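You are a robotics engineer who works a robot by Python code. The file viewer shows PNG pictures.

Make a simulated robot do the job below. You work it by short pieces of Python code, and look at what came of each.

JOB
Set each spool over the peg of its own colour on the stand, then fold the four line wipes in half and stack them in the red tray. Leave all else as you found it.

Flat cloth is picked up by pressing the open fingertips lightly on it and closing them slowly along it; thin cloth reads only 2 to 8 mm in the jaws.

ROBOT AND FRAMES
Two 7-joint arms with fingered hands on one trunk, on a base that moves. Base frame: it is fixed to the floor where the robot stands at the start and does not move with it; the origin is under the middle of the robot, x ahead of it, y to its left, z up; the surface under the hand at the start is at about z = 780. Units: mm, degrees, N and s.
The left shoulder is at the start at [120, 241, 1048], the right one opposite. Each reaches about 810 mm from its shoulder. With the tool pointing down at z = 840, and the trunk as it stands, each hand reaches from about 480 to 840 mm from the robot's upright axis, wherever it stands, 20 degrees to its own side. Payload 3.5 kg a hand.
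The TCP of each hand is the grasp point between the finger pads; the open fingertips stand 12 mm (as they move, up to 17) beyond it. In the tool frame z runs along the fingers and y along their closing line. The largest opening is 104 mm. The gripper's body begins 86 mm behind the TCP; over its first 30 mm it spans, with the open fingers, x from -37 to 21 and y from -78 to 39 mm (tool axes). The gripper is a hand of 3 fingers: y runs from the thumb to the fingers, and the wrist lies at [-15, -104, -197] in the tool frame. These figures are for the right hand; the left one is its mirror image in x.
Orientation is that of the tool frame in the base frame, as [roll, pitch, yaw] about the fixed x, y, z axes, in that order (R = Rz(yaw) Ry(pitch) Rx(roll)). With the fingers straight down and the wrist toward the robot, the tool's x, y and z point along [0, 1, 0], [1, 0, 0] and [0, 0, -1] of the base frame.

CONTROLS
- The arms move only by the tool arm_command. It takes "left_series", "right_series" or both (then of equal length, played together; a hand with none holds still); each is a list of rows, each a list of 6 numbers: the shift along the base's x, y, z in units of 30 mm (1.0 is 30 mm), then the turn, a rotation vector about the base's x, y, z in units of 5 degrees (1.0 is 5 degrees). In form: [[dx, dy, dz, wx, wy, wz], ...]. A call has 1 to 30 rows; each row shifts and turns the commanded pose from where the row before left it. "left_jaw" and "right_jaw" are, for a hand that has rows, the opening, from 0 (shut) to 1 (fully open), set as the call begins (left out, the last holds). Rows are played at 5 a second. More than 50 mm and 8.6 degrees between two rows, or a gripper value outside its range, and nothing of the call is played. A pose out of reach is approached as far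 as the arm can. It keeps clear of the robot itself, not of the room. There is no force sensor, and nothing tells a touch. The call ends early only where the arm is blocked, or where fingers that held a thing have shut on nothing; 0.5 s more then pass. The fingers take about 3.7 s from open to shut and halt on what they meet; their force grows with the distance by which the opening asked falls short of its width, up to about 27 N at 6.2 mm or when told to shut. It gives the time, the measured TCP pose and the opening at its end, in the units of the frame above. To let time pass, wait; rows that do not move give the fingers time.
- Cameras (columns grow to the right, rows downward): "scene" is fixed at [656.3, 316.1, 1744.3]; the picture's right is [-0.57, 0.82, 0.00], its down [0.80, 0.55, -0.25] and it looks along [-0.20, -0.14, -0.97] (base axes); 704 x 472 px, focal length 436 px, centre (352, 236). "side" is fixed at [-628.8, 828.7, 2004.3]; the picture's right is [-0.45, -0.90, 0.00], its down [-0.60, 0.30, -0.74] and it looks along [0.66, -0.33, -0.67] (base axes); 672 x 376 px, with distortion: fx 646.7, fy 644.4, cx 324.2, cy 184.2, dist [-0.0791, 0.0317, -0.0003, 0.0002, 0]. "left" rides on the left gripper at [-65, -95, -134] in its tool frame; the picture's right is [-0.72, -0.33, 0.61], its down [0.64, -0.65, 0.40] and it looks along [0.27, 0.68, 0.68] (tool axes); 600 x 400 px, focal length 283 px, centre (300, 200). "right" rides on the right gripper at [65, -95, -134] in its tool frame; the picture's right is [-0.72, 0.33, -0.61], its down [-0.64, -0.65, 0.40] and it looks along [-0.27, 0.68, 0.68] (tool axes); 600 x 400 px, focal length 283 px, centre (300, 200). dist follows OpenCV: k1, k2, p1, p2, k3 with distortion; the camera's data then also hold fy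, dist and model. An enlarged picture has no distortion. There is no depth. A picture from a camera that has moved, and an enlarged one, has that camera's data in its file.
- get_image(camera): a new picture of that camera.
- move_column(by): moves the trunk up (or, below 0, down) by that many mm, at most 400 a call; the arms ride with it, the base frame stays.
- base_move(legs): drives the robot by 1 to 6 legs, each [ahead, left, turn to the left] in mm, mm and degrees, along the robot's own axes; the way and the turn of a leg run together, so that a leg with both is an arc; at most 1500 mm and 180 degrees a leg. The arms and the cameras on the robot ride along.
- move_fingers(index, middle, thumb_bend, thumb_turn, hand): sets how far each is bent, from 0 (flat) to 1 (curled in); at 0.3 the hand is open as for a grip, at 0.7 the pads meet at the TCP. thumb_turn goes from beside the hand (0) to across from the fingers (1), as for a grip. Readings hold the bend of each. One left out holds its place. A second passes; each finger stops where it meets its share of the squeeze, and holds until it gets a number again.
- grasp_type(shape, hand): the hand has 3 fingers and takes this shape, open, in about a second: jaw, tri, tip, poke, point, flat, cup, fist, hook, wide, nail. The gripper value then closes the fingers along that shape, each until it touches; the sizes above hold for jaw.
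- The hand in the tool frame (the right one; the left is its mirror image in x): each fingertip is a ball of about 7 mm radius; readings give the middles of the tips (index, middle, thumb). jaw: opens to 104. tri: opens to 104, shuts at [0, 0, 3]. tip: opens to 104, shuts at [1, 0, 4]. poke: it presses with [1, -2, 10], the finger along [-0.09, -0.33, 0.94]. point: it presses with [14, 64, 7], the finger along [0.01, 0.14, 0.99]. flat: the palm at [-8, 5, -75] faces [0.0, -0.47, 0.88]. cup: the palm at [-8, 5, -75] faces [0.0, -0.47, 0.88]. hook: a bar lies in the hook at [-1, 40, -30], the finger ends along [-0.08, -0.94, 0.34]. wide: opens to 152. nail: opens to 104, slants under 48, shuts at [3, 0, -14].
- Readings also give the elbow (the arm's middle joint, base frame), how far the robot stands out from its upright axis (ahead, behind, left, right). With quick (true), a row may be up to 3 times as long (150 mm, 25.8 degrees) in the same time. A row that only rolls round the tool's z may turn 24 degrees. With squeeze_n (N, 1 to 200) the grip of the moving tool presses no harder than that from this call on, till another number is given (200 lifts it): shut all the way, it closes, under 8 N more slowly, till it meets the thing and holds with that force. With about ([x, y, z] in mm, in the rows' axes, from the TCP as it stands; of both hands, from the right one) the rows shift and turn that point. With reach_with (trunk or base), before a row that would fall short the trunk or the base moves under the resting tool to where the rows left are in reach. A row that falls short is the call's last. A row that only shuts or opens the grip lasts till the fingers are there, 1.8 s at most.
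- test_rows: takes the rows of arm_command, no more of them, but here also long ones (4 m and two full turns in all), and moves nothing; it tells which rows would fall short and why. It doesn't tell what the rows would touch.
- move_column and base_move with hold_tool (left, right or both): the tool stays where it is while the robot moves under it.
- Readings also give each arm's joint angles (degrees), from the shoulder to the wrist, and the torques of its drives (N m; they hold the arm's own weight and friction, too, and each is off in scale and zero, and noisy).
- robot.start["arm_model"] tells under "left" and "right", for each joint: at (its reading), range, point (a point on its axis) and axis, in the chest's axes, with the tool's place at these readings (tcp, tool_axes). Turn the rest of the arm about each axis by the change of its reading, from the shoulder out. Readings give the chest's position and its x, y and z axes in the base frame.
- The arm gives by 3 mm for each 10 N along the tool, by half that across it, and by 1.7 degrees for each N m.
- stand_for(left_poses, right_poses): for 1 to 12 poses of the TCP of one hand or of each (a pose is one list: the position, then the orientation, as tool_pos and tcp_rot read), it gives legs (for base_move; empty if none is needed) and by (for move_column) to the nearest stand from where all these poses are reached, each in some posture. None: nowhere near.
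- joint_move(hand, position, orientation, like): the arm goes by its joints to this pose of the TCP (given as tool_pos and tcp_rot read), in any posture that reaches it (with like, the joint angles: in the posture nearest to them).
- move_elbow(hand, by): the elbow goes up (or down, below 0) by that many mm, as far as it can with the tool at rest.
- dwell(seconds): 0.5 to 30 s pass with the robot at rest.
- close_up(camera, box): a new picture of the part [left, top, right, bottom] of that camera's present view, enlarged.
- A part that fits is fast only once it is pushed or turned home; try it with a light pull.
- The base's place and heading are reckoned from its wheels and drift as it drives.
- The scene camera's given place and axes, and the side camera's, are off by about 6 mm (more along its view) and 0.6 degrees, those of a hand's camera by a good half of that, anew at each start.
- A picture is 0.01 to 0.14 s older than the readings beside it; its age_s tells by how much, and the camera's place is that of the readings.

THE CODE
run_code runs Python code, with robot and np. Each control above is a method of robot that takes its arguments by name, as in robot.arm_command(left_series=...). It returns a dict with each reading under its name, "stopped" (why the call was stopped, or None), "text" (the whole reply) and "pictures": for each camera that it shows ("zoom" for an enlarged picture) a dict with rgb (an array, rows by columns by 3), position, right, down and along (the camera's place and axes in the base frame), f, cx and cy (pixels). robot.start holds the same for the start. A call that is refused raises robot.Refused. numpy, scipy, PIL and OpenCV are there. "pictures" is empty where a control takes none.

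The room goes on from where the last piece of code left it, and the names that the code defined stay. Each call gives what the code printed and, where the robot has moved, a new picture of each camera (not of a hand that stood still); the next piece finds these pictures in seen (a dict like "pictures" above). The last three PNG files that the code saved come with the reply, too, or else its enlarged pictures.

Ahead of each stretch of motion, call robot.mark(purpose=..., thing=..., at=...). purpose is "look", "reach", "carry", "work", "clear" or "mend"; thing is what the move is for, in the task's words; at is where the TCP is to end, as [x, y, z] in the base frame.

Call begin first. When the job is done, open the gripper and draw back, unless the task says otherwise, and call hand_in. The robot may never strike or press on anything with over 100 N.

Request:
begin()

```text
The code runs in /workdir/runs/start0.
time: 0.0
left_tool_pos: [427.5, 372.6, 998.0]
left_tcp_rot: [180.0, 0.0, 90.0]
left_width: 103.7
left_shape: jaw
left_bend: [0.3, 0.3, 0.3, 0.97]
left_fingertips: [[-5.5, 58.6, 2.6], [11.1, 58.7, 3.8], [-0.4, -58.7, 2.5]]
left_joint angles: [39.7, 81.8, 17.1, 131.6, 86.3, -97.7, 39.2]
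left_joint torques: [3.9, 9.89, 4.42, -1.0, -0.16, 0.46, -0.12]
left_elbow: [159.0, 540.0, 1027.0]
right_tool_pos: [532.7, -16.4, 924.7]
right_tcp_rot: [-180.0, 0.0, 90.0]
right_width: 103.5
right_shape: jaw
right_bend: [0.3, 0.3, 0.3, 0.97]
right_fingertips: [[6.5, 58.5, 2.7], [-10.7, 59.2, 3.4], [0.5, -58.9, 2.4]]
right_joint angles: [111.7, 18.2, -81.4, 110.2, -118.9, 98.0, -92.4]
right_joint torques: [17.86, 0.9, 5.49, -0.5, -0.54, -0.13, 0.01]
right_elbow: [414.0, -308.0, 1080.0]
trunk travel left (down, up): [-148.0, 606.0]
robot x, y, heading: [-0.9, -3.6, 0.0]
stands out: [610.0, 240.0, 610.0, 360.0]
chest position: [101.1, -0.0, 1053.6]
chest axes: [[0.9598, 0.0, -0.2807], [0.0, 1.0, 0.0], [0.2807, 0.0, 0.9598]]
at 0 s; pictures: scene, right, left, side
```

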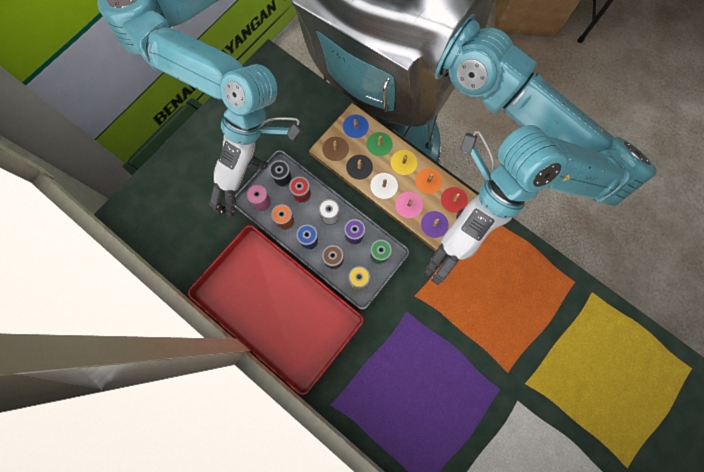

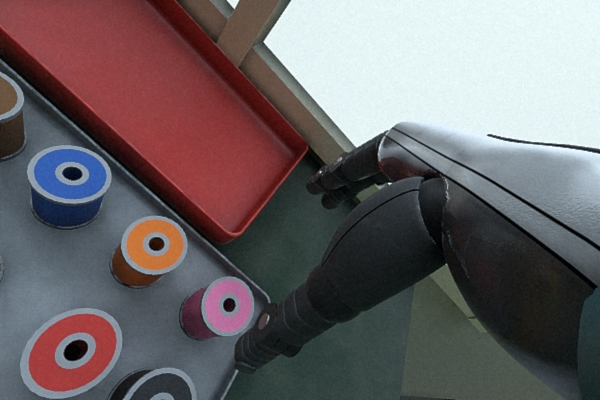

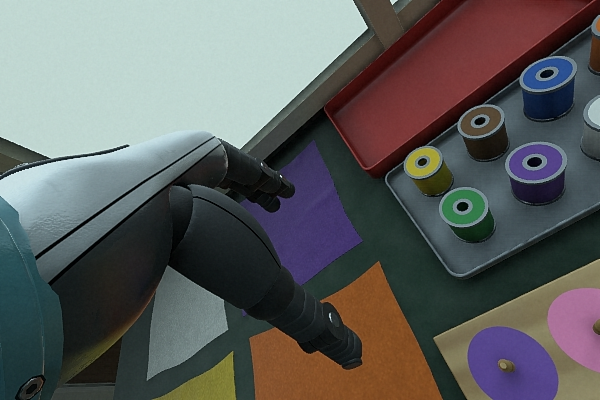

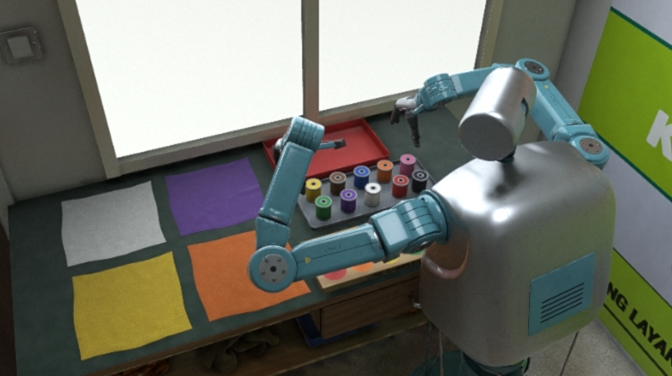

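```python
import numpy as np, cv2, json
from PIL import Image
print(robot.start.keys())
for k,v in robot.start['pictures'].items():
    print(k,{kk:(vv if kk!='rgb' else vv.shape) for kk,vv in v.items()})
print(robot.start['arm_model'])
z1=robot.close_up(camera='scene',box=[300,90,480,260])
z2=robot.close_up(camera='scene',box=[225,140,415,320])
for z in (z1,z2):
    print(z['text'])
    print({kk:(vv if kk!='rgb' else vv.shape) for kk,vv in z['pictures']['zoom'].items()})
```

```text
dict_keys(['stopped', 'text', 'time', 'left_tool_pos', 'left_tcp_rot', 'left_width', 'left_shape', 'left_bend', 'left_fingertips', 'left_joint angles', 'left_joint torques', 'left_elbow', 'right_tool_pos', 'right_tcp_rot', 'right_width', 'right_shape', 'right_bend', 'right_fingertips', 'right_joint angles', 'right_joint torques', 'right_elbow', 'trunk travel left (down, up)', 'robot x, y, heading', 'stands out', 'chest position', 'chest axes', 'pictures', 'arm_model'])
scene {'position': array([ 656.3,  316.1, 1744.3]), 'right': array([-0.5708,  0.8211,  0.    ]), 'down': array([ 0.7958,  0.5532, -0.2462]), 'along': array([-0.2021, -0.1405, -0.9692]), 'f': 435.6, 'cx': 352.0, 'cy': 236.0, 'age_s': 0.076, 'rgb': (472, 704, 3)}
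right {'position': array([ 438. ,   48.9, 1059.1]), 'right': array([ 0.3251, -0.7191,  0.6142]), 'down': array([-0.6537, -0.6402, -0.4035]), 'along': array([ 0.6833, -0.2703, -0.6782]), 'f': 282.6, 'cx': 300.0, 'cy': 200.0, 'age_s': 0.014, 'rgb': (400, 600, 3)}
left {'position': array([ 331.7,  307.2, 1132.3]), 'right': array([-0.3276, -0.7191, -0.6129]), 'down': array([-0.6514,  0.6417, -0.4049]), 'along': array([ 0.6844,  0.2666, -0.6786]), 'f': 282.6, 'cx': 300.0, 'cy': 200.0, 'age_s': 0.029, 'rgb': (400, 600, 3)}
side {'position': array([-628.8,  828.7, 2004.3]), 'right': array([-0.4451, -0.8955,  0.    ]), 'down': array([-0.6006,  0.2985, -0.7417]), 'along': array([ 0.6642, -0.3302, -0.6707]), 'f': 646.7, 'cx': 324.2, 'cy': 184.2, 'fy': 644.4, 'dist': array([-0.0791,  0.0317, -0.0003,  0.0002,  0.    ]), 'model': 'radial', 'age_s': 0.086, 'rgb': (376, 672, 3)}
{'left': {'at': [39.66, 81.81, 17.1, 131.64, 86.25, -97.73, 39.2], 'range': [[-66.0, 170.0], [-23.0, 147.0], [-147.0, 147.0], [2.0, 144.0], [-164.0, 164.0], [-115.0, 115.0], [-172.0, 172.0]], 'point': [[20.0, 173.5, 0.0], [20.0, 240.5, 0.0], [28.2, 330.1, -9.9], [63.2, 540.2, -9.1], [106.9, 506.5, 66.5], [173.3, 387.9, 198.3], [217.4, 387.9, 165.4]], 'axis': [[0.0, -1.0, 0.0], [0.7699, 0.0, 0.6382], [-0.0909, -0.9898, 0.1097], [0.8301, -0.1362, -0.5407], [-0.3507, 0.6264, -0.6962], [-0.3783, -0.7748, -0.5065], [-0.8017, 0.0007, 0.5977]], 'slides': [False, False, False, False, False, False, False], 'tcp': [328.9, 372.7, 38.2], 'tool_axes': [[0.0008, 1.0, -0.0002], [0.9598, -0.0007, 0.2806], [0.2806, -0.0004, -0.9598]]}, 'right': {'at': [111.7, 18.19, -81.44, 110.16, -118.93, 98.02, -92.4], 'range': [[-66.0, 170.0], [-23.0, 147.0], [-147.0, 147.0], [2.0, 144.0], [-164.0, 164.0], [-115.0, 115.0], [-172.0, 172.0]],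 'point': [[20.0, -173.5, 0.0], [20.0, -240.5, 0.0], [99.9, -268.8, 31.8], [292.9, -307.7, 113.2], [311.3, -218.7, 135.5], [294.9, -31.4, 157.5], [338.9, -31.4, 124.6]], 'axis': [[0.0, -1.0, 0.0], [0.3698, 0.0, -0.9291], [0.8827, -0.3122, 0.3513], [-0.4089, -0.1415, 0.9015], [-0.0866, 0.9895, 0.116], [-0.5973, 0.0416, -0.8009], [0.8016, -0.0007, -0.5979]], 'slides': [False, False, False, False, False, False, False], 'tcp': [450.4, -16.4, -2.6], 'tool_axes': [[0.0004, 1.0, -0.0006], [0.9599, -0.0002, 0.2804], [0.2804, -0.0007, -0.9599]]}}
2.78 times; it has an f, cx and cy of its own
{'position': array([ 656.3,  316.1, 1744.3]), 'right': array([-0.5708,  0.8211,  0.    ]), 'down': array([ 0.7958,  0.5532, -0.2462]), 'along': array([-0.2021, -0.1405, -0.9692]), 'f': 1209.6, 'cx': 246.5, 'cy': 405.4, 'age_s': 0.076, 'rgb': (472, 704, 3)}
2.62 times; it has an f, cx and cy of its own
{'position': array([ 656.3,  316.1, 1744.3]), 'right': array([-0.5708,  0.8211,  0.    ]), 'down': array([ 0.7958,  0.5532, -0.2462]), 'along': array([-0.2021, -0.1405, -0.9692]), 'f': 1142.4, 'cx': 435.9, 'cy': 251.7, 'age_s': 0.076, 'rgb': (472, 704, 3)}
at 0 s; pictures: 002_zoom.png, 003_zoom.png
```

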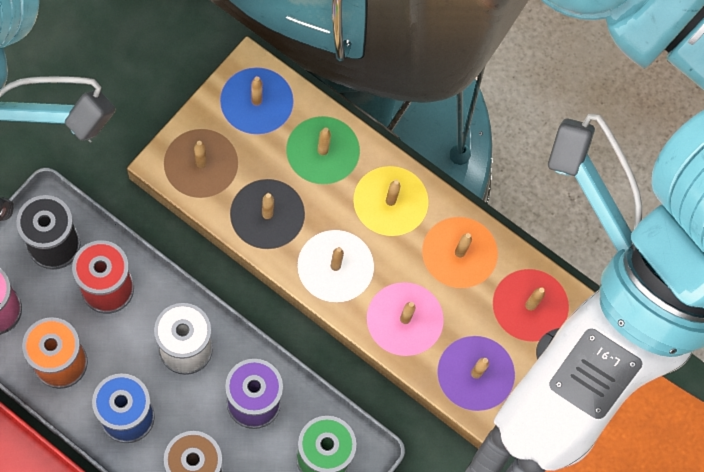

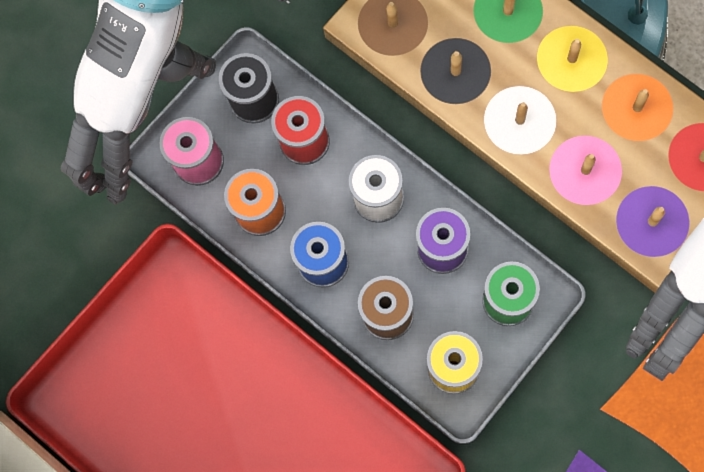

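```python
from scipy.spatial.transform import Rotation as Rot
from scipy.optimize import least_squares
def ray(c,u,v):
    f=c['f']; fy=c.get('fy',f)
    if 'dist' in c and c['dist'] is not None:
        K=np.array([[f,0,c['cx']],[0,fy,c['cy']],[0,0,1.]])
        x,y=cv2.undistortPoints(np.array([[[u,v]]],float),K,np.array(c['dist'],float))[0,0]
    else:
        x=(u-c['cx'])/f; y=(v-c['cy'])/fy
    d=np.array(c['along'])+x*np.array(c['right'])+y*np.array(c['down'])
    return np.array(c['position'],float),d/np.linalg.norm(d)
def onz(c,u,v,z):
    o,d=ray(c,u,v); return o+d*(z-o[2])/d[2]
def proj(c,P):
    P=np.atleast_2d(np.array(P,float))-np.array(c['position'])
    x=P@np.array(c['right']); y=P@np.array(c['down']); z=P@np.array(c['along'])
    x=x/z; y=y/z
    if 'dist' in c and c['dist'] is not None:
        k1,k2,p1,p2,k3=c['dist']; r2=x*x+y*y
        m=1+k1*r2+k2*r2*r2+k3*r2**3
        x,y=x*m+2*p1*x*y+p2*(r2+2*x*x), y*m+p1*(r2+2*y*y)+2*p2*x*y
    return np.stack([c['cx']+c['f']*x,c['cy']+c.get('fy',c['f'])*y],1).squeeze()
def tri(obs):
    A=np.zeros((3,3));b=np.zeros(3)
    rs=[ray(*o) for o in obs]
    for o,d in rs:
        M=np.eye(3)-np.outer(d,d);A+=M;b+=M@o
    p=np.linalg.solve(A,b)
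    return p,[float(np.linalg.norm(np.cross(p-o,d))) for o,d in rs]
def zoom(cam,box):
    return robot.close_up(camera=cam,box=[int(b) for b in box])['pictures']['zoom']
def save(name,img,s=1):
    im=Image.fromarray(np.asarray(img).astype(np.uint8))
    if s!=1: im=im.resize((int(im.width*s),int(im.height*s)),Image.LANCZOS)
    im.save(name)
S0=robot.start['pictures']
Z1=z1['pictures']['zoom'];Z2=z2['pictures']['zoom']
Z3=zoom('side',[290,140,450,230])
Z4=zoom('left',[380,20,600,280])
Z5=zoom('right',[0,120,300,400])
```

```text
at 0 s; pictures: 004_zoom.png, 005_zoom.png, 006_zoom.png
```

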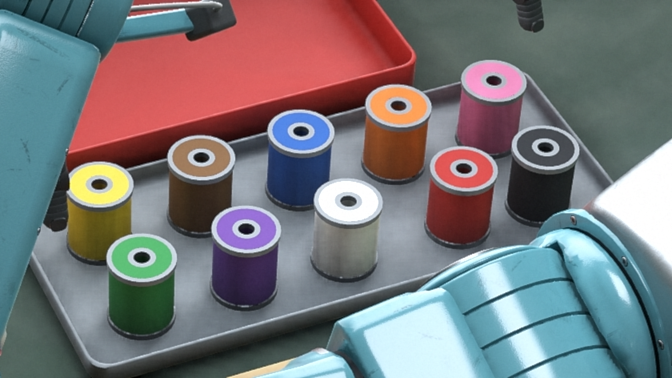

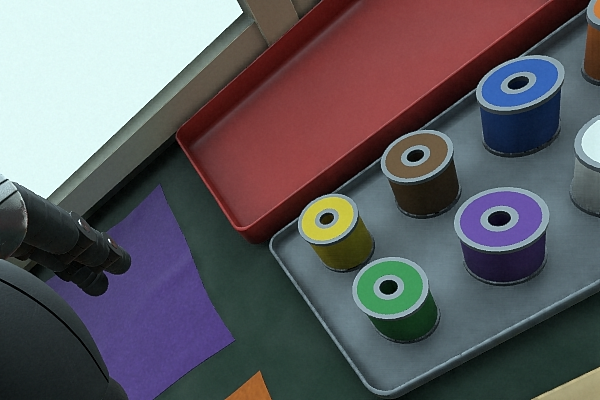

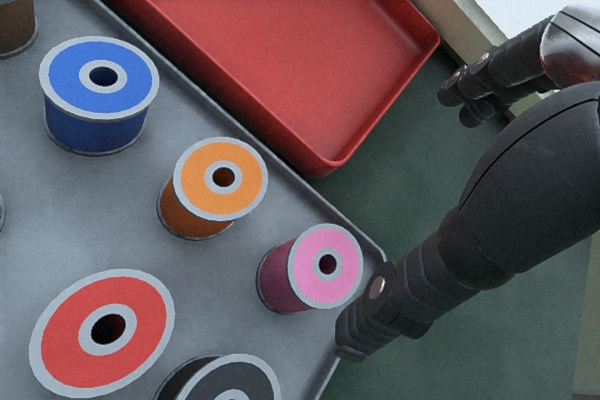

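```python
def refine_hole(c,u,v,r):
    img=c['rgb'].astype(float).max(2)
    x0,y0=int(u-r),int(v-r)
    sub=img[y0:y0+2*r+1,x0:x0+2*r+1]
    return sub
sp2=dict(black=(245,77),red=(298,121),white=(376,180),purple=(443,233),green=(512,288),pink=(186,142),orange=(251,194),blue=(317,248),brown=(385,302),yellow=(454,358))
sp3=dict(black=(545,147),red=(463,168),white=(348,201),purple=(246,229),green=(142,257),pink=(493,80),orange=(398,105),blue=(300,131),brown=(201,157),yellow=(100,184))
sp4=dict(purple=(498,218),green=(388,287),blue=(518,82),brown=(416,156),yellow=(327,218))
sp5=dict(blue=(102,76),orange=(223,177),pink=(327,264),red=(108,329))
for k in sp2:
    obs=[(Z2,*sp2[k]),(Z3,*sp3[k])]
    p,e=tri(obs); s=f"{k:7s} sc+side {p.round(1)} {np.round(e,1)}"
    if k in sp4:
        p,e=tri([(Z2,*sp2[k]),(Z4,*sp4[k])]); s+=f" sc+L {p.round(1)} {np.round(e,1)}"
    if k in sp5:
        p,e=tri([(Z2,*sp2[k]),(Z5,*sp5[k])]); s+=f" sc+R {p.round(1)} {np.round(e,1)}"
    print(s)
print(tri([(Z4,*sp4['blue']),(Z5,*sp5['blue'])]))
Z6=zoom('left',[420,250,600,400])
Z7=zoom('side',[290,230,450,320])
Z8=zoom('scene',[310,100,410,200])
```

```text
black   sc+side [441.3 -15.9 842.1] [18.2 18.2]
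red     sc+side [447.2  43.4 841.2] [17.8 17.8] sc+R [449.8  41.9 885.9] [2.9 2.9]
white   sc+side [451.9 126.5 840.4] [17.6 17.6]
purple  sc+side [457.4 197.5 839.3] [17.5 17.5] sc+L [456.5 191.7 846.3] [10.4 10.4]
green   sc+side [463.1 268.9 838.5] [16.9 16.9] sc+L [461.  262.8 852.1] [9. 9.]
pink    sc+side [515.2 -21.6 841.6] [17.9 17.9] sc+R [512.3 -24.8 860.6] [7.4 7.4]
orange  sc+side [520.4  49.4 841. ] [17.7 17.7] sc+R [516.6  44.1 866.8] [4.8 4.8]
blue    sc+side [526.3 120.6 839.5] [17.6 17.6] sc+L [525.2 112.7 839.5] [10.1 10.1] sc+R [522.5 111.  864.2] [2.5 2.5]
brown   sc+side [531.3 191.7 839.1] [17.3 17.3] sc+L [528.9 185.1 842.9] [9.8 9.8]
yellow  sc+side [536.8 262.6 837.7] [16.9 16.9] sc+L [533.3 256.1 847.7] [8.7 8.7]
(array([531.03063526, 121.272119  , 836.60371866]), [1.2927265803737413, 1.2927265803737806])
at 0 s; pictures: 007_zoom.png, 008_zoom.png, 009_zoom.png
```

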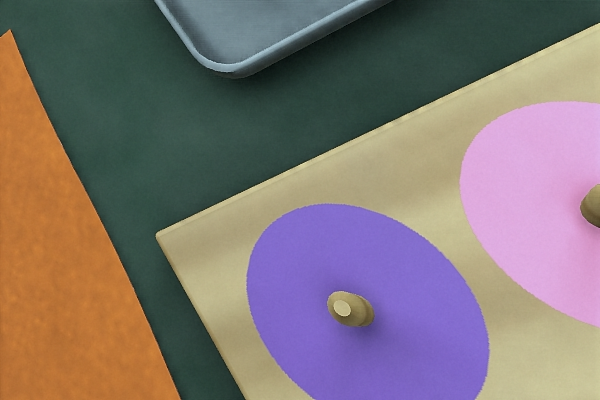

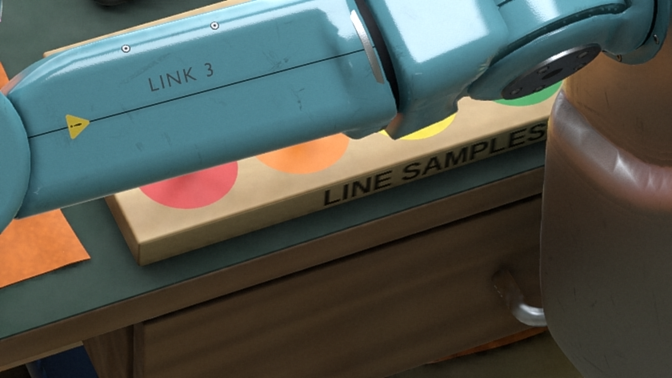

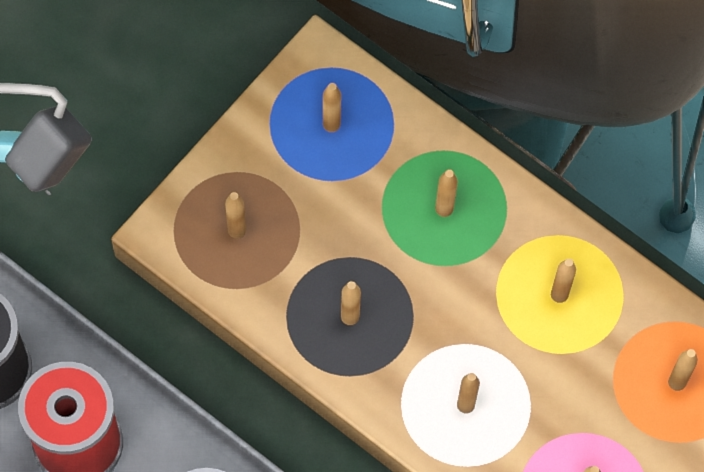

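```python
from scipy.ndimage import map_coordinates, gaussian_filter
def samp(c,P):
    uv=proj(c,P.reshape(-1,3)).reshape(-1,2)
    img=c['rgb'].astype(np.float32)
    out=np.stack([map_coordinates(img[...,i],[uv[:,1]-PXO,uv[:,0]-PXO],order=1,mode='constant',cval=np.nan) for i in range(3)],-1)
    return out.reshape(P.shape[:-1]+(3,))
PXO=0.5
def rectify(c,x0,x1,y0,y1,z,res=1.0):
    # image: up = +x, left = +y
    xs=np.arange(x1,x0,-res); ys=np.arange(y1,y0,-res)
    X,Y=np.meshgrid(xs,ys,indexing='ij')
    return np.nan_to_num(samp(c,np.stack([X,Y,np.full_like(X,z)],-1)))
def fit_circle(c,P0,r0,w=2.5,it=3,n=90,ex=None,ey=None):
    P=np.array(P0,float); r=r0
    ex=np.array([1.,0,0]) if ex is None else ex; ey=np.array([0,1.,0]) if ey is None else ey
    th=np.linspace(0,2*np.pi,n,endpoint=False)
    for k in range(it):
        rr=r+np.linspace(-w,w,61)
        D=np.cos(th)[:,None]*ex+np.sin(th)[:,None]*ey
        Q=P+D[:,None,:]*rr[None,:,None]
        I=samp(c,Q)
        ok=~np.isnan(I).any((1,2))
        I=gaussian_filter(np.nan_to_num(I),(0,2,0))
        G=np.linalg.norm(np.gradient(I,axis=1),axis=2)
        j=G.argmax(1); ok&=(j>1)&(j<59)
        if ok.sum()<12: return None
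        re=rr[j][ok]; pts=np.stack([re*np.cos(th[ok]),re*np.sin(th[ok])],1)
        f=lambda q:np.linalg.norm(pts-q[:2],axis=1)-q[2]
        s=least_squares(f,[0,0,r],loss='cauchy',f_scale=0.25)
        P=P+s.x[0]*ex+s.x[1]*ey; r=s.x[2]; res=f(s.x); w=max(w*0.6,1.2)
    return dict(P=P,r=r,inl=float((abs(res)<0.4).sum()/n),uv=proj(c,P))
def zoom_at(cam,c,P,rad,mag=6):
    H,W=c['rgb'].shape[:2]
    th=np.linspace(0,2*np.pi,16)
    uv=proj(c,np.array(P)+rad*np.stack([np.cos(th),np.sin(th),0*th],1))
    lo=uv.min(0);hi=uv.max(0);m=(lo+hi)/2
    h=max((hi-lo)[0]/W,(hi-lo)[1]/H,1/mag)
    bw,bh=W*h,H*h
    l=np.clip(m[0]-bw/2,0,W-bw);t=np.clip(m[1]-bh/2,0,H-bh)
    return zoom(cam,[l,t,l+bw,t+bh])
OBS=[]  # (name, camname, camdict, uv, sigma_px)
zz=dict(scene=(Z2,sp2),side=(Z3,sp3),left=(Z4,sp4),right=(Z5,sp5))
F0={}
for cam,(Z,sp) in zz.items():
    for k,uv in sp.items():
        P=onz(Z,*uv,837)
        c=zoom_at(cam,S0[cam],P,30)
        f=fit_circle(c,P,18.5,w=2.2)
        F0[cam,k]=(c,f)
        print(cam,k,P.round(1),None if f is None else (f['P'].round(1),round(f['r'],2),f['inl']))
c,f=F0['right','orange']
P=f['P'];save('a.png',rectify(c,P[0]-30,P[0]+30,P[1]-30,P[1]+30,837,0.1))
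```

```text
scene black [433.8 -36.8 837. ] (array([434.2, -36.6, 837. ]), np.float64(19.29), 1.0)
scene red [440.1  24.1 837. ] (array([440. ,  23.8, 837. ]), np.float64(19.26), 1.0)
scene white [445.  108.5 837. ] (array([445.5, 108.4, 837. ]), np.float64(19.38), 1.0)
scene purple [450.7 180.3 837. ] (array([451.1, 180.7, 837. ]), np.float64(19.26), 1.0)
scene green [456.8 252.7 837. ] (array([456.8, 253. , 837. ]), np.float64(19.23), 1.0)
scene pink [508.9 -42.  837. ] (array([508.7, -42. , 837. ]), np.float64(19.39), 1.0)
scene orange [514.1  30.3 837. ] (array([514.3,  30.5, 837. ]), np.float64(19.25), 1.0)
scene blue [520.2 102.7 837. ] (array([519.9, 102.9, 837. ]), np.float64(19.25), 1.0)
scene brown [525.2 174.7 837. ] (array([525.5, 175.2, 837. ]), np.float64(19.24), 1.0)
scene yellow [530.9 246.6 837. ] (array([531. , 247.3, 837. ]), np.float64(19.29), 1.0)
side black [443.7   1.8 837. ] (array([443.1,   1.8, 837. ]), np.float64(18.91), 1.0)
side red [449.9  60.8 837. ] (array([449.4,  60.6, 837. ]), np.float64(18.92), 1.0)
side white [455.5 143.6 837. ] (array([455.6, 143.4, 837. ]), np.float64(19.12), 0.9777777777777777)
side purple [461.4 214.6 837. ] (array([461.4, 214.5, 837. ]), np.float64(19.01), 1.0)
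side green [467.7 285.1 837. ] (array([467.5, 285.6, 837. ]), np.float64(19.01), 0.9888888888888889)
side pink [517.3  -4.  837. ] (array([516.5,  -4.1, 837. ]), np.float64(18.98), 0.9555555555555556)
side orange [523.3  66.6 837. ] (array([522.6,  66.7, 837. ]), np.float64(18.92), 0.9666666666666667)
side blue [529.3 138.  837. ] (array([528.6, 137.7, 837. ]), np.float64(18.98), 1.0)
side brown [535.4 208.5 837. ] (array([534.8, 208.7, 837. ]), np.float64(18.97), 1.0)
side yellow [541. 279. 837.] (array([541. , 279.8, 837. ]), np.float64(19.09), 0.9666666666666667)
left purple [462.8 198.8 837. ] (array([462.1, 198.7, 837. ]), np.float64(18.95), 1.0)
left green [468.4 270.  837. ] (array([468.1, 269.8, 837. ]), np.float64(18.96), 1.0)
left blue [529.3 121.6 837. ] (array([528.7, 122. , 837. ]), np.float64(18.87), 1.0)
left brown [534.2 192.8 837. ] (array([534.8, 192.8, 837. ]), np.float64(18.9), 1.0)
left yellow [541.1 263.3 837. ] (array([540.9, 263.7, 837. ]), np.float64(18.92), 1.0)
right blue [532.2 121.6 837. ] (array([532.6, 121. , 837. ]), np.float64(19.55), 1.0)
right orange [525.7  48.2 837. ] (array([525.9,  47.8, 837. ]), np.float64(19.55), 1.0)
right pink [519.2 -25.  837. ] (array([519.4, -25.5, 837. ]), np.float64(19.58), 1.0)
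right red [450.5  42.5 837. ] (array([450.6,  42.3, 837. ]), np.float64(19.53), 1.0)
at 0 s; pictures: a.png
```

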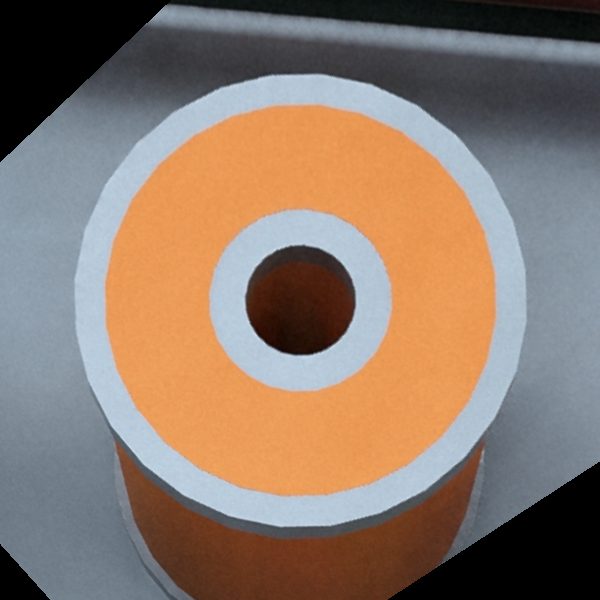

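```python
d1=dict(blue=(257,100),green=(323,150),yellow=(391,201),orange=(460,252),red=(530,305),brown=(201,163),black=(268,214),white=(336,266),pink=(405,319),purple=(476,373))
D0={}
for k,uv in d1.items():
    P=onz(Z1,*uv,800)
    c=zoom_at('scene',S0['scene'],P,36)
    f=fit_circle(c,P,31,w=3)
    D0['scene',k]=(c,f)
    print(k,f['P'].round(1),round(f['r'],2),f['inl'])
for k,uv in dict(purple=(513,368),pink=(590,325)).items():
    P=onz(S0['left'],*uv,800)
    c=zoom_at('left',S0['left'],P,36)
    f=fit_circle(c,P,31,w=5,it=5)
    D0['left',k]=(c,f)
    print('L',k,P,f['P'].round(1),round(f['r'],2),f['inl'])
def Rm(rpy): return Rot.from_euler('xyz',rpy,degrees=True).as_matrix()
def tips(r,h):
    return np.array(r[h+'_tool_pos'])+np.array(r[h+'_fingertips'])@Rm(r[h+'_tcp_rot']).T
def draw(c,pts,rad=None,col=(0,255,0),img=None):
    img=c['rgb'].copy() if img is None else img
    for P in np.atleast_2d(pts):
        uv=proj(c,P); 
        if not np.all(np.abs(uv)<1e4): continue
        r=3 if rad is None else rad*c['f']/((P-c['position'])@c['along'])
        cv2.circle(img,(int(round((uv[0]-.5)*16)),int(round((uv[1]-.5)*16))),int(abs(r)*16),col,1,cv2.LINE_AA,4)
    return img
TL=tips(robot.start,'left');TR=tips(robot.start,'right')
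cs=[zoom('left',[200,140,420,390]),zoom('right',[200,140,420,390]),zoom('scene',[190,140,290,230]),zoom('scene',[400,220,500,300]),zoom('side',[370,80,450,160])]
ims=[draw(c,np.vstack([TL,TR]),7) for c in cs]
save('a.png',np.hstack(ims[:2]));save('b.png',np.hstack(ims[2:4]));save('c.png',ims[4])
```

```text
blue [232.1  32.1 800. ] 31.57 1.0
green [238.1 104.7 800. ] 31.49 1.0
yellow [244.  177.6 800. ] 31.56 1.0
orange [250.  250.1 800. ] 31.46 1.0
red [255.9 322.6 800. ] 31.38 0.9
brown [307.2  26.4 800. ] 31.68 1.0
black [313.2  99.  800. ] 31.51 1.0
white [319.  171.8 800. ] 31.67 1.0
pink [324.9 244.2 800. ] 31.51 1.0
purple [330.8 316.7 800. ] 31.47 0.9444444444444444
L purple [343.78630914 332.72072311 800.        ] [346.1 334.3 800. ] 31.28 0.7555555555555555
L pink [345.13231957 265.29106233 800.        ] [339.9 262.2 800. ] 31.28 0.5
at 0 s; pictures: a.png, b.png, c.png
```

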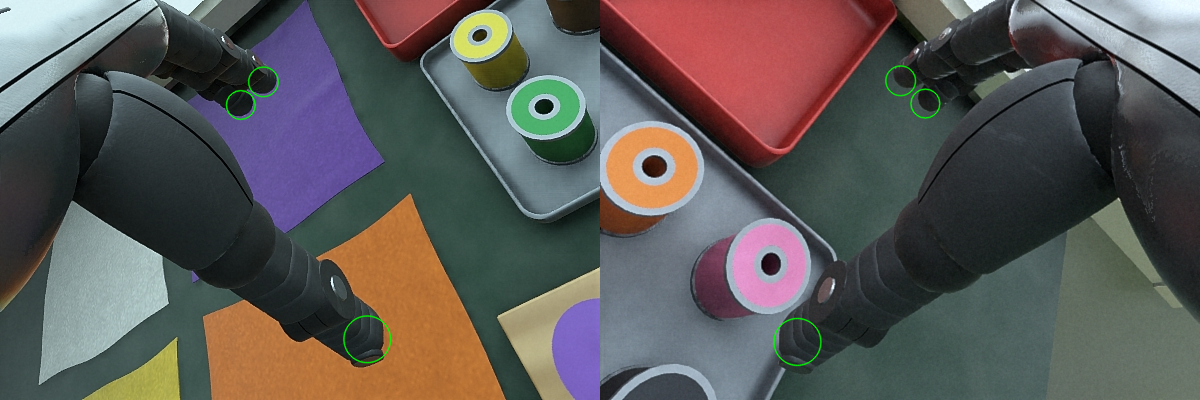

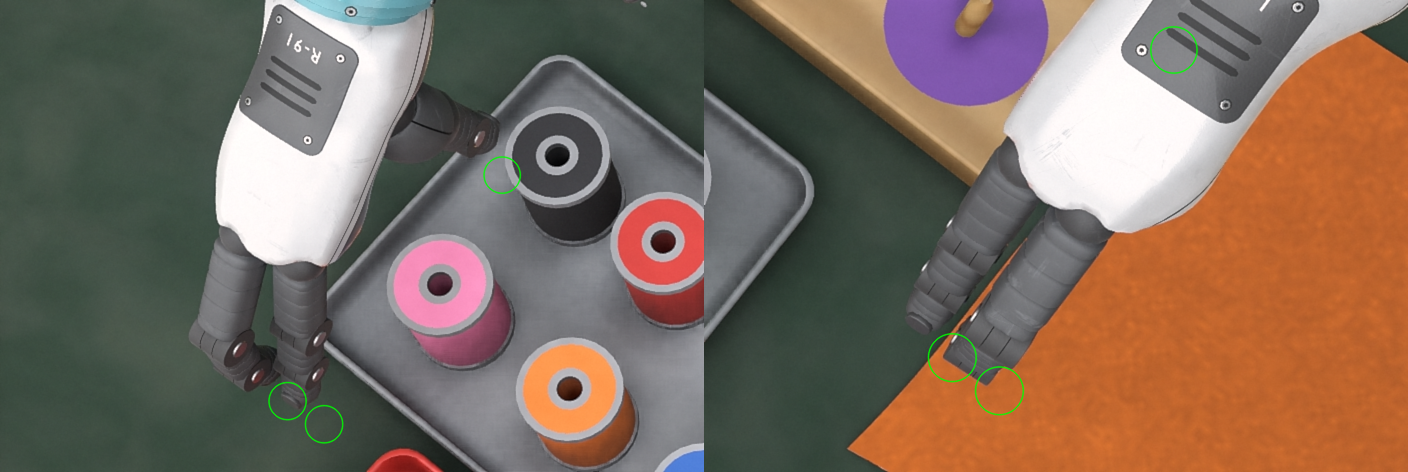

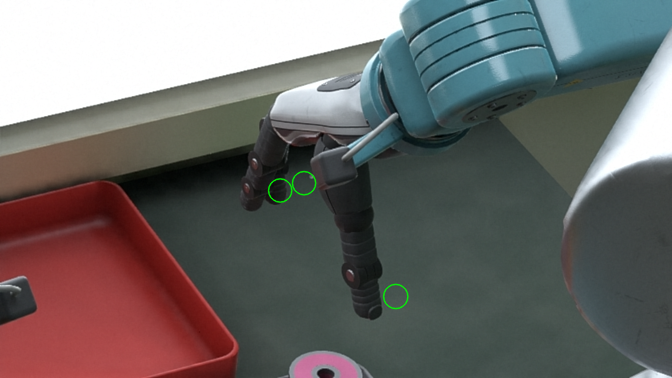

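```python
def camR(c): return np.stack([c['right'],c['down'],c['along']],1)
def corr(c,d):
    # d: rotvec (deg) in camera axes, shift (mm) in camera axes
    R=camR(c); R2=R@Rot.from_rotvec(np.radians(d[:3])).as_matrix()
    o=dict(c); o['position']=np.array(c['position'])+R@d[3:6]
    o['right'],o['down'],o['along']=R2.T
    return o
cams=['scene','side','left','right']
cols=list(sp2.keys())
tipobs=[('scene',cs[2],TR[1],(256,374)),('scene',cs[2],TR[0],(296,393)),('scene',cs[3],TL[0],(268,358)),('scene',cs[3],TL[1],(223,315)),
 ('side',cs[4],TR[2],(368,303)),('side',cs[4],TR[0],(252,197)),('side',cs[4],TR[1],(277,190)),
 ('left',cs[0],TL[2],(364,344)),('left',cs[0],TL[0],(264,78)),('left',cs[0],TL[1],(240,103)),
 ('right',cs[1],TR[2],(199,348)),('right',cs[1],TR[0],(305,77)),('right',cs[1],TR[1],(331,101))]
def circ_res(c0,f,d,P,r):
    c=corr(c0,d); uv=proj(c,P); dist=(P-c['position'])@c['along']
    dist0=(f['P']-c0['position'])@c0['along']
    s=dist/c['f']
    return (uv-f['uv'])*s, f['r']*dist/dist0-r
def unpack(x):
    d={k:x[6*i:6*i+6] for i,k in enumerate(cams)}
    zs,zd,rs,rd=x[24:28]
    S={k:np.r_[x[28+2*i:30+2*i],zs] for i,k in enumerate(cols)}
    D={k:np.r_[x[48+2*i:50+2*i],zd] for i,k in enumerate(cols)}
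    return d,S,D,rs,rd
def resid(x):
    d,S,D,rs,rd=unpack(x); r=[]
    for k in cams:
        s=1 if k in('scene','side') else 0.55
        r+=list(d[k][:3]/(0.6*s))+list(d[k][3:]/(np.array([6,6,10])*s))
    for (cam,k),(c,f) in F0.items():
        e,er=circ_res(c,f,d[cam],S[k],rs); r+=list(e/0.25)+[er/0.08]
    for (cam,k),(c,f) in D0.items():
        e,er=circ_res(c,f,d[cam],D[k],rd); r+=list(e/0.25)+[er/0.1]
    for cam,c0,P,uv in tipobs:
        c=corr(c0,d[cam]); s=((P-c['position'])@c['along'])/c['f']
        r+=list((proj(c,P)-uv)*s/2.0)
    return np.array(r)
x0=np.r_[np.zeros(24),837,800,19,31,np.concatenate([F0['scene',k][1]['P'][:2] for k in cols]),np.concatenate([D0['scene',k][1]['P'][:2] for k in cols])]
s=least_squares(resid,x0)
CAL,SP,PG,RS,RD=unpack(s.x)
print(s.cost,len(s.fun),RS,RD)
cov=np.linalg.inv(s.jac.T@s.jac);sd=np.sqrt(np.diag(cov))
print(sd[24:32].round(2),sd[48:52].round(2))
for k in cams: print(k,CAL[k].round(2))
for k in cols: print(k,SP[k].round(1),PG[k].round(1))
sc=corr(S0['scene'],CAL['scene']); sd_=corr(S0['side'],CAL['side'])
a=rectify(sc,100,950,-300,1250,780,1.3);b=rectify(sd_,100,950,-300,1250,780,1.3)
save('a.png',a);save('b.png',b)
```

```text
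99.1008016028445 173 18.952727219270812 30.88111658932648
[1.38 1.73 0.06 0.11 0.89 0.97 0.83 0.83] [0.95 0.91 1.19 1.05]
scene [-0.75  0.24  0.4   4.59  2.31  7.63]
side [ 0.13  0.48 -0.1   2.6  -2.19  8.58]
left [ 0.17  0.1  -0.17 -0.05  0.6  -4.05]
right [ 0.03 -0.34 -0.3  -2.71  2.26  1.1 ]
black [441.6 -16.2 840.1] [325.2 118.9 806.8]
red [447.6  42.8 840.1] [270.2 338.2 806.8]
white [453.6 125.7 840.1] [331.2 190.  806.8]
purple [459.5 196.8 840.1] [343.4 331.9 806.8]
green [465.4 267.9 840.1] [252.  125.2 806.8]
pink [514.6 -22.4 840.1] [337.2 260.8 806.8]
orange [520.6  48.6 840.1] [264.1 267.2 806.8]
blue [526.5 119.6 840.1] [245.9  54.4 806.8]
brown [532.4 190.7 840.1] [319.1  48.1 806.8]
yellow [538.4 261.7 840.1] [258.  196.3 806.8]
at 0 s; pictures: a.png, b.png
```

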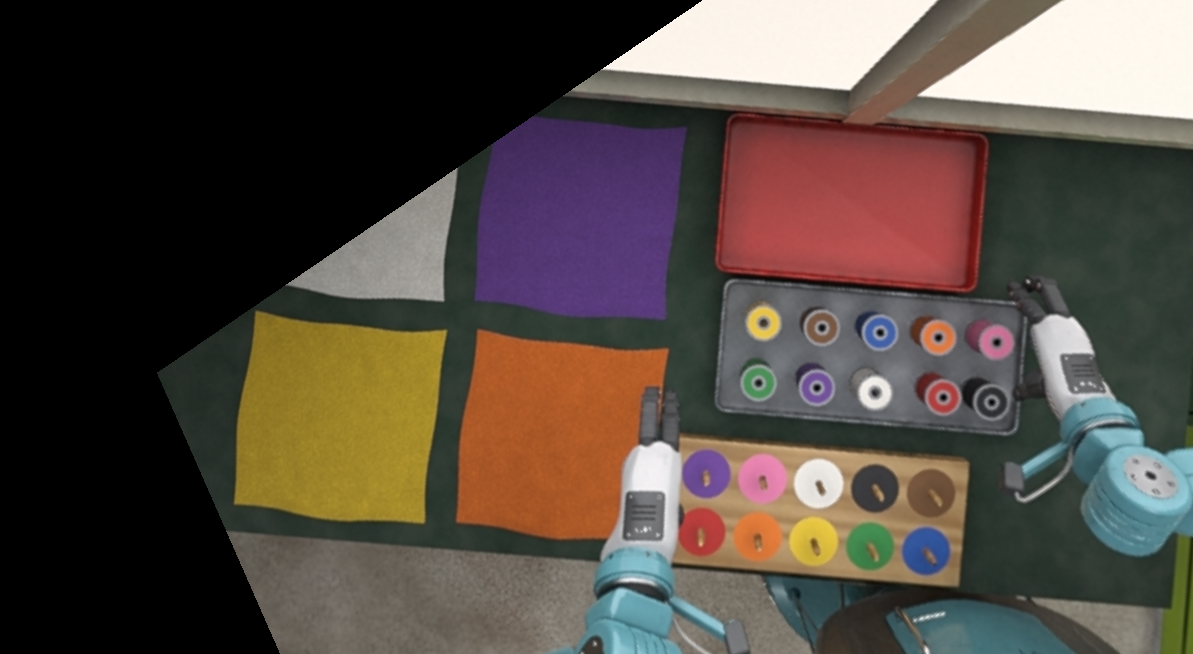

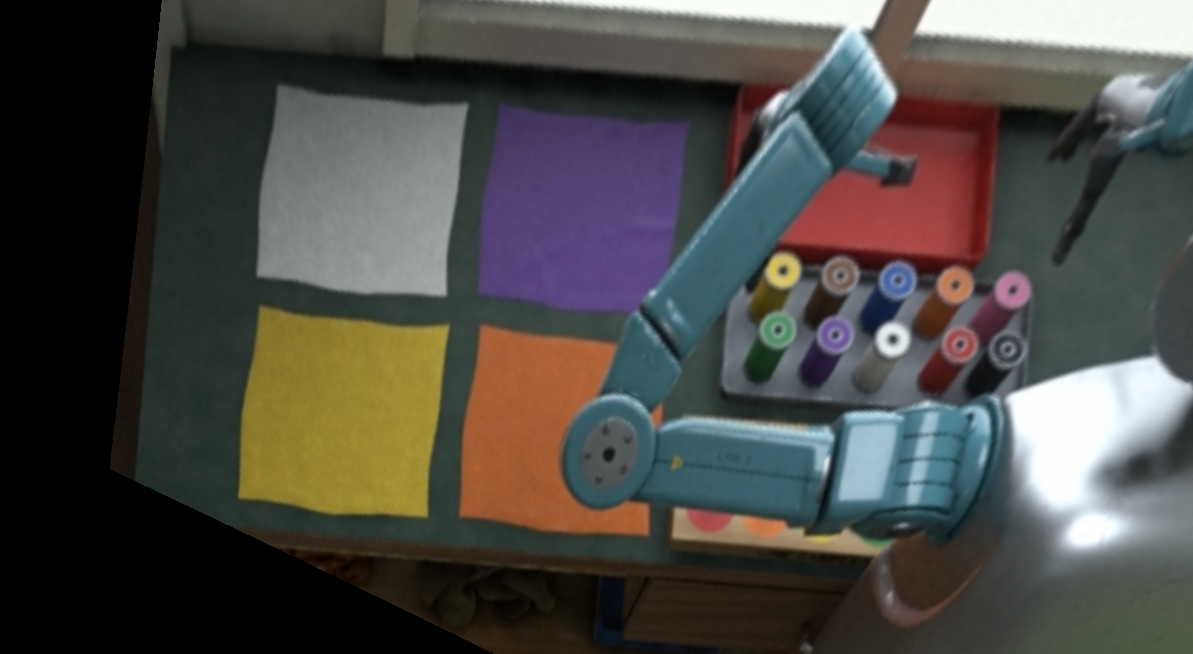

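```python
def height_on(c,xy,uv):
    o,d=ray(c,*uv); t=((np.array(xy[:2])-o[:2])@d[:2])/(d[:2]@d[:2]); p=o+t*d
    return p.round(1)
c8=corr(Z8,CAL['scene'])
for k,uv in dict(blue=(332,86),brown=(234,196),green=(449,173),black=(351,285),yellow=(569,263),white=(471,377)).items():
    print(k,height_on(c8,PG[k],uv),PG[k].round(1))
print('L purple',height_on(corr(Z6,CAL['left']),PG['purple'],(342,308)))
# spool bottoms
for cam,k in [('left','green'),('left','blue'),('right','blue'),('side','white')]:
    pass
c=corr(F0['side','white'][0],CAL['side'])
img=c['rgb'].copy()
th=np.linspace(0,2*np.pi,60)
def ring(c,img,P,r,col=(0,255,0)):
    uv=proj(c,np.array(P)+r*np.stack([np.cos(th),np.sin(th),0*th],1))
    cv2.polylines(img,[np.round((uv-.5)*16).astype(np.int32)],True,col,1,cv2.LINE_AA,4)
for z in (840,784): ring(c,img,[*SP['white'][:2],z],22)
save('c.png',img)
save('a.png',rectify(sc,-1100,300,-900,1300,0,2.5))
for h in ('left','right'):
    poses=[[*PG[k][:2],z,180,0,90] for k in('blue','red','brown','purple') for z in (850,920)]+[[*SP[k][:2],825,180,0,90] for k in('black','pink','green','yellow')]
    r=robot.stand_for(**{h+'_poses':poses}); print(h,r['text'])
```

```text
blue [246.1  54.1 844.5] [245.9  54.4 806.8]
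brown [319.1  48.  844.3] [319.1  48.1 806.8]
green [252.1 125.  844.2] [252.  125.2 806.8]
black [325.3 118.7 844.4] [325.2 118.9 806.8]
yellow [258.  196.3 843. ] [258.  196.3 806.8]
white [331.4 189.7 843.6] [331.2 190.  806.8]
L purple [343.4 331.9 846.9]
left legs: [[-225.0, -75.0, 0.0]]
by: -100.0
right legs: [[0.0, 225.0, 0.0], [0.0, 0.0, 30.0]]
by: 300.0
at 0 s; pictures: scene, side, c.png, a.png
```

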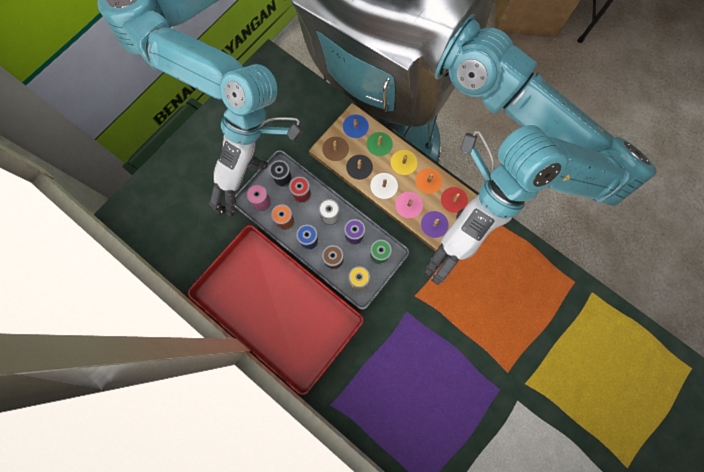

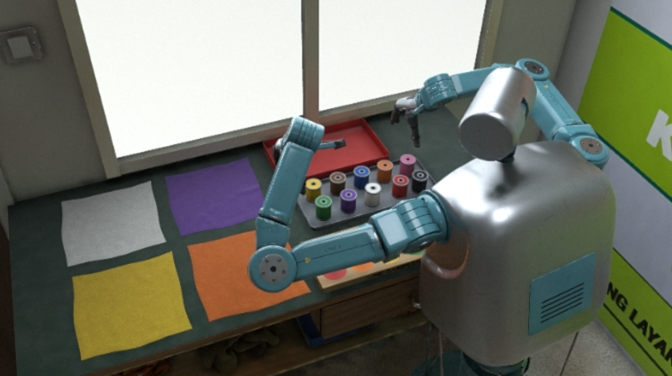

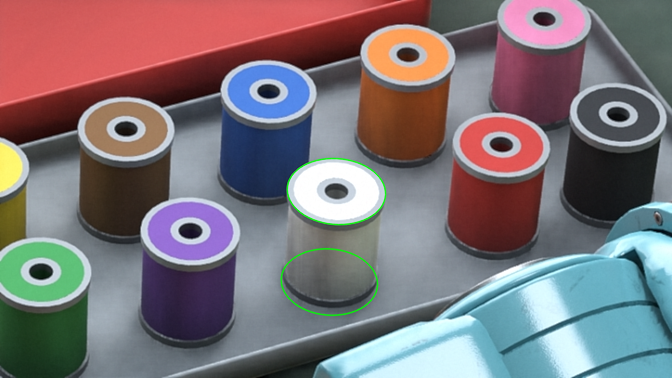

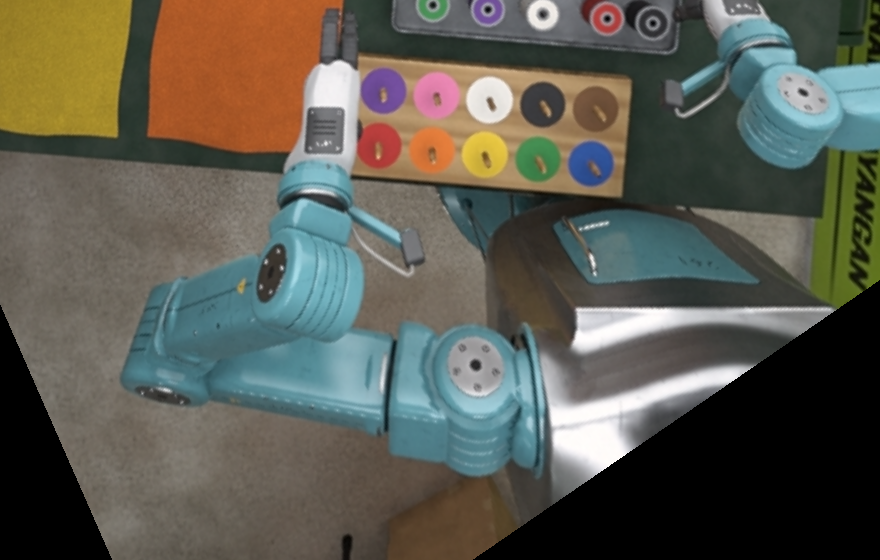

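```python
AM=robot.start['arm_model']
def fk(h,q):
    m=AM[h]; R=np.eye(3); t=np.zeros(3); pts=[]
    for i in range(7):
        a=np.array(m['axis'][i]); a/=np.linalg.norm(a); p=np.array(m['point'][i])
        pts.append(R@p+t)
        Ri=Rot.from_rotvec(a*np.radians(q[i]-m['at'][i])).as_matrix()
        t=t+R@(p-Ri@p); R=R@Ri
    return R@np.array(m['tcp'])+t, R@np.array(m['tool_axes']).T, np.array(pts)
st=robot.start
Cp=np.array(st['chest position']);Cr=np.array(st['chest axes']).T
for h in('left','right'):
    p,R,pts=fk(h,st[h+'_joint angles']); print(Cp+Cr@p,(Cp+pts@Cr.T).round(0).tolist())
for e in (2,20,40,60,100,130,140,144):
    q=list(st['right_joint angles']);q[3]=e;p,R,pts=fk('right',q);print(e,np.linalg.norm(pts[5]-pts[1]).round(0),end='; ')
print()
def Rz(a): return Rot.from_euler('z',a,degrees=True).as_matrix()
RD0=Rm([180,0,90])
def long_rows(p0,R0,wps):
    rows=[];p=np.array(p0,float);R=R0
    for P,Rn in wps:
        rows.append([*((np.array(P)-p)/30),*(np.degrees(Rot.from_matrix(Rn@R.T).as_rotvec())/5)]);p=np.array(P,float);R=Rn
    return [[float(v) for v in r] for r in rows]
HD=-4.87
def try_stand(bx,by,yaw,keys):
    def rel(P): 
        q=Rz(-HD)@(np.array(P)-[bx,by,0]); return q+[-0.9,-3.6,0]
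    R=Rz(yaw)@RD0; w=[]
    for k in keys:
        s=SP[k];g=PG[k]
        w+=[(rel([s[0],s[1],826]),R),(rel([s[0],s[1],900]),R),(rel([g[0],g[1],900]),R),(rel([g[0],g[1],845]),R)]
    r=robot.test_rows(right_series=long_rows(st['right_tool_pos'],Rm(st['right_tcp_rot']),w))
    return r['text']
for bx,by,yaw in [(-220,300,0),(-220,330,0),(-200,300,20)]:
    print(bx,by,yaw,try_stand(bx,by,yaw,['blue','pink','red','yellow','green','brown']))
```

```text
[427.59170854 372.58193711 998.18191038] [[120.0, 174.0, 1048.0], [120.0, 240.0, 1048.0], [125.0, 330.0, 1036.0], [159.0, 540.0, 1027.0], [222.0, 507.0, 1087.0], [323.0, 388.0, 1195.0], [356.0, 388.0, 1152.0]]
[532.4283275  -16.21751133 924.85350021] [[120.0, -174.0, 1048.0], [120.0, -240.0, 1048.0], [206.0, -269.0, 1056.0], [414.0, -308.0, 1080.0], [438.0, -219.0, 1096.0], [428.0, -31.0, 1122.0], [461.0, -31.0, 1078.0]]
2 581.0; 20 581.0; 40 565.0; 60 531.0; 100 417.0; 130 298.0; 140 253.0; 144 235.0; 
Traceback (most recent call last):
  File "code8", line 36, in <module>
    print(bx,by,yaw,try_stand(bx,by,yaw,['blue','pink','red','yellow','green','brown']))
                    ~~~~~~~~~^^^^^^^^^^^^^^^^^^^^^^^^^^^^^^^^^^^^^^^^^^^^^^^^^^^^^^^^^^
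  File "code8", line 33, in try_stand
    r=robot.test_rows(right_series=long_rows(st['right_tool_pos'],Rm(st['right_tcp_rot']),w))
Refused: row 23 goes too far
at 0 s; pictures: scene, side
```

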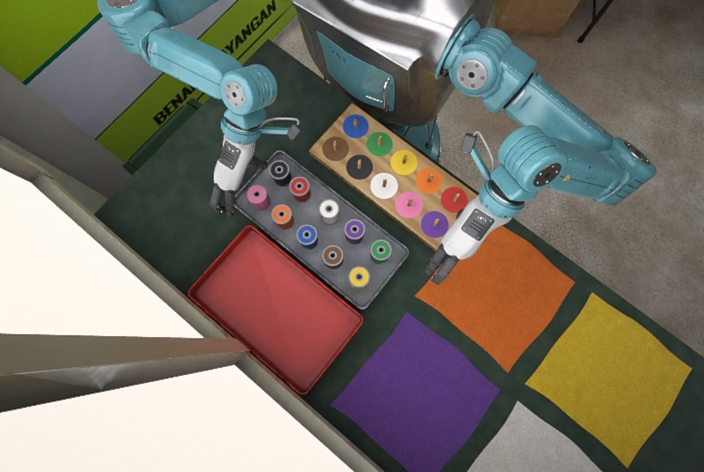

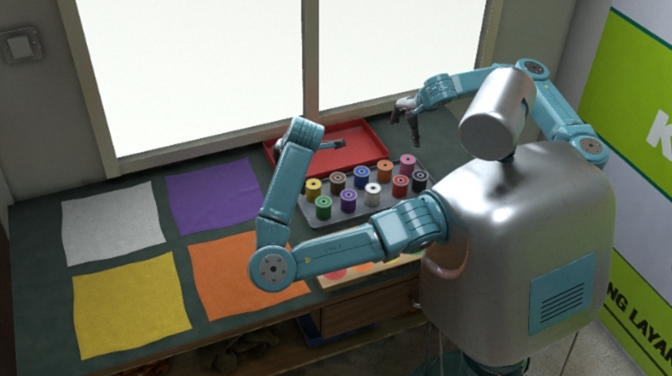

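```python
for bx,by,yaw in [(-220,300,0),(-240,300,0),(-240,350,0),(-220,300,20),(-230,260,20)]:
    print(bx,by,yaw,try_stand(bx,by,yaw,['blue','pink','red','yellow']))
```

```text
-220 300 0 right hand would fall short: row 13, 14 (row 13: the arm is stretched; short by 8.0 mm and 0.0 degrees; another posture of the arm reaches the last pose; with reach_with the robot looks for a place from which the rows are in reach)
right fingertips at the last pose, as now bent (base frame): [[542.0, -60.0, 842.0], [543.0, -77.0, 841.0], [425.0, -66.0, 843.0]]
-240 300 0 right hand would fall short: row 13, 14 (row 13: the arm is stretched; short by 31.0 mm and 0.0 degrees; another posture of the arm reaches the last pose; with reach_with the robot looks for a place from which the rows are in reach)
right fingertips at the last pose, as now bent (base frame): [[562.0, -59.0, 842.0], [563.0, -76.0, 841.0], [445.0, -65.0, 843.0]]
-240 350 0 right hand would fall short: row 13, 14 (row 13: the arm is stretched; short by 12.0 mm and 0.0 degrees; another posture of the arm reaches the last pose; with reach_with the robot looks for a place from which the rows are in reach)
right fingertips at the last pose, as now bent (base frame): [[566.0, -108.0, 842.0], [567.0, -125.0, 841.0], [449.0, -114.0, 843.0]]
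-220 300 20 right hand would fall short: row 5, 6, 13, 14 (row 5: joint 7 at its end (1 is at the shoulder); short by 25.0 mm and 0.0 degrees; another posture of the arm reaches the last pose; with reach_with the robot looks for a place from which the rows are in reach)
right fingertips at the last pose, as now bent (base frame): [[537.0, -41.0, 842.0], [543.0, -57.0, 841.0], [429.0, -87.0, 843.0]]
-230 260 20 right hand would fall short: row 5, 6, 13, 14 (row 5: joint 7 at its end (1 is at the shoulder); short by 12.0 mm and 0.0 degrees; another posture of the arm reaches the last pose; with reach_with the robot looks for a place from which the rows are in reach)
right fingertips at the last pose, as now bent (base frame): [[543.0, 0.0, 842.0], [550.0, -16.0, 841.0], [435.0, -46.0, 843.0]]
at 0 s; pictures: scene, side
```

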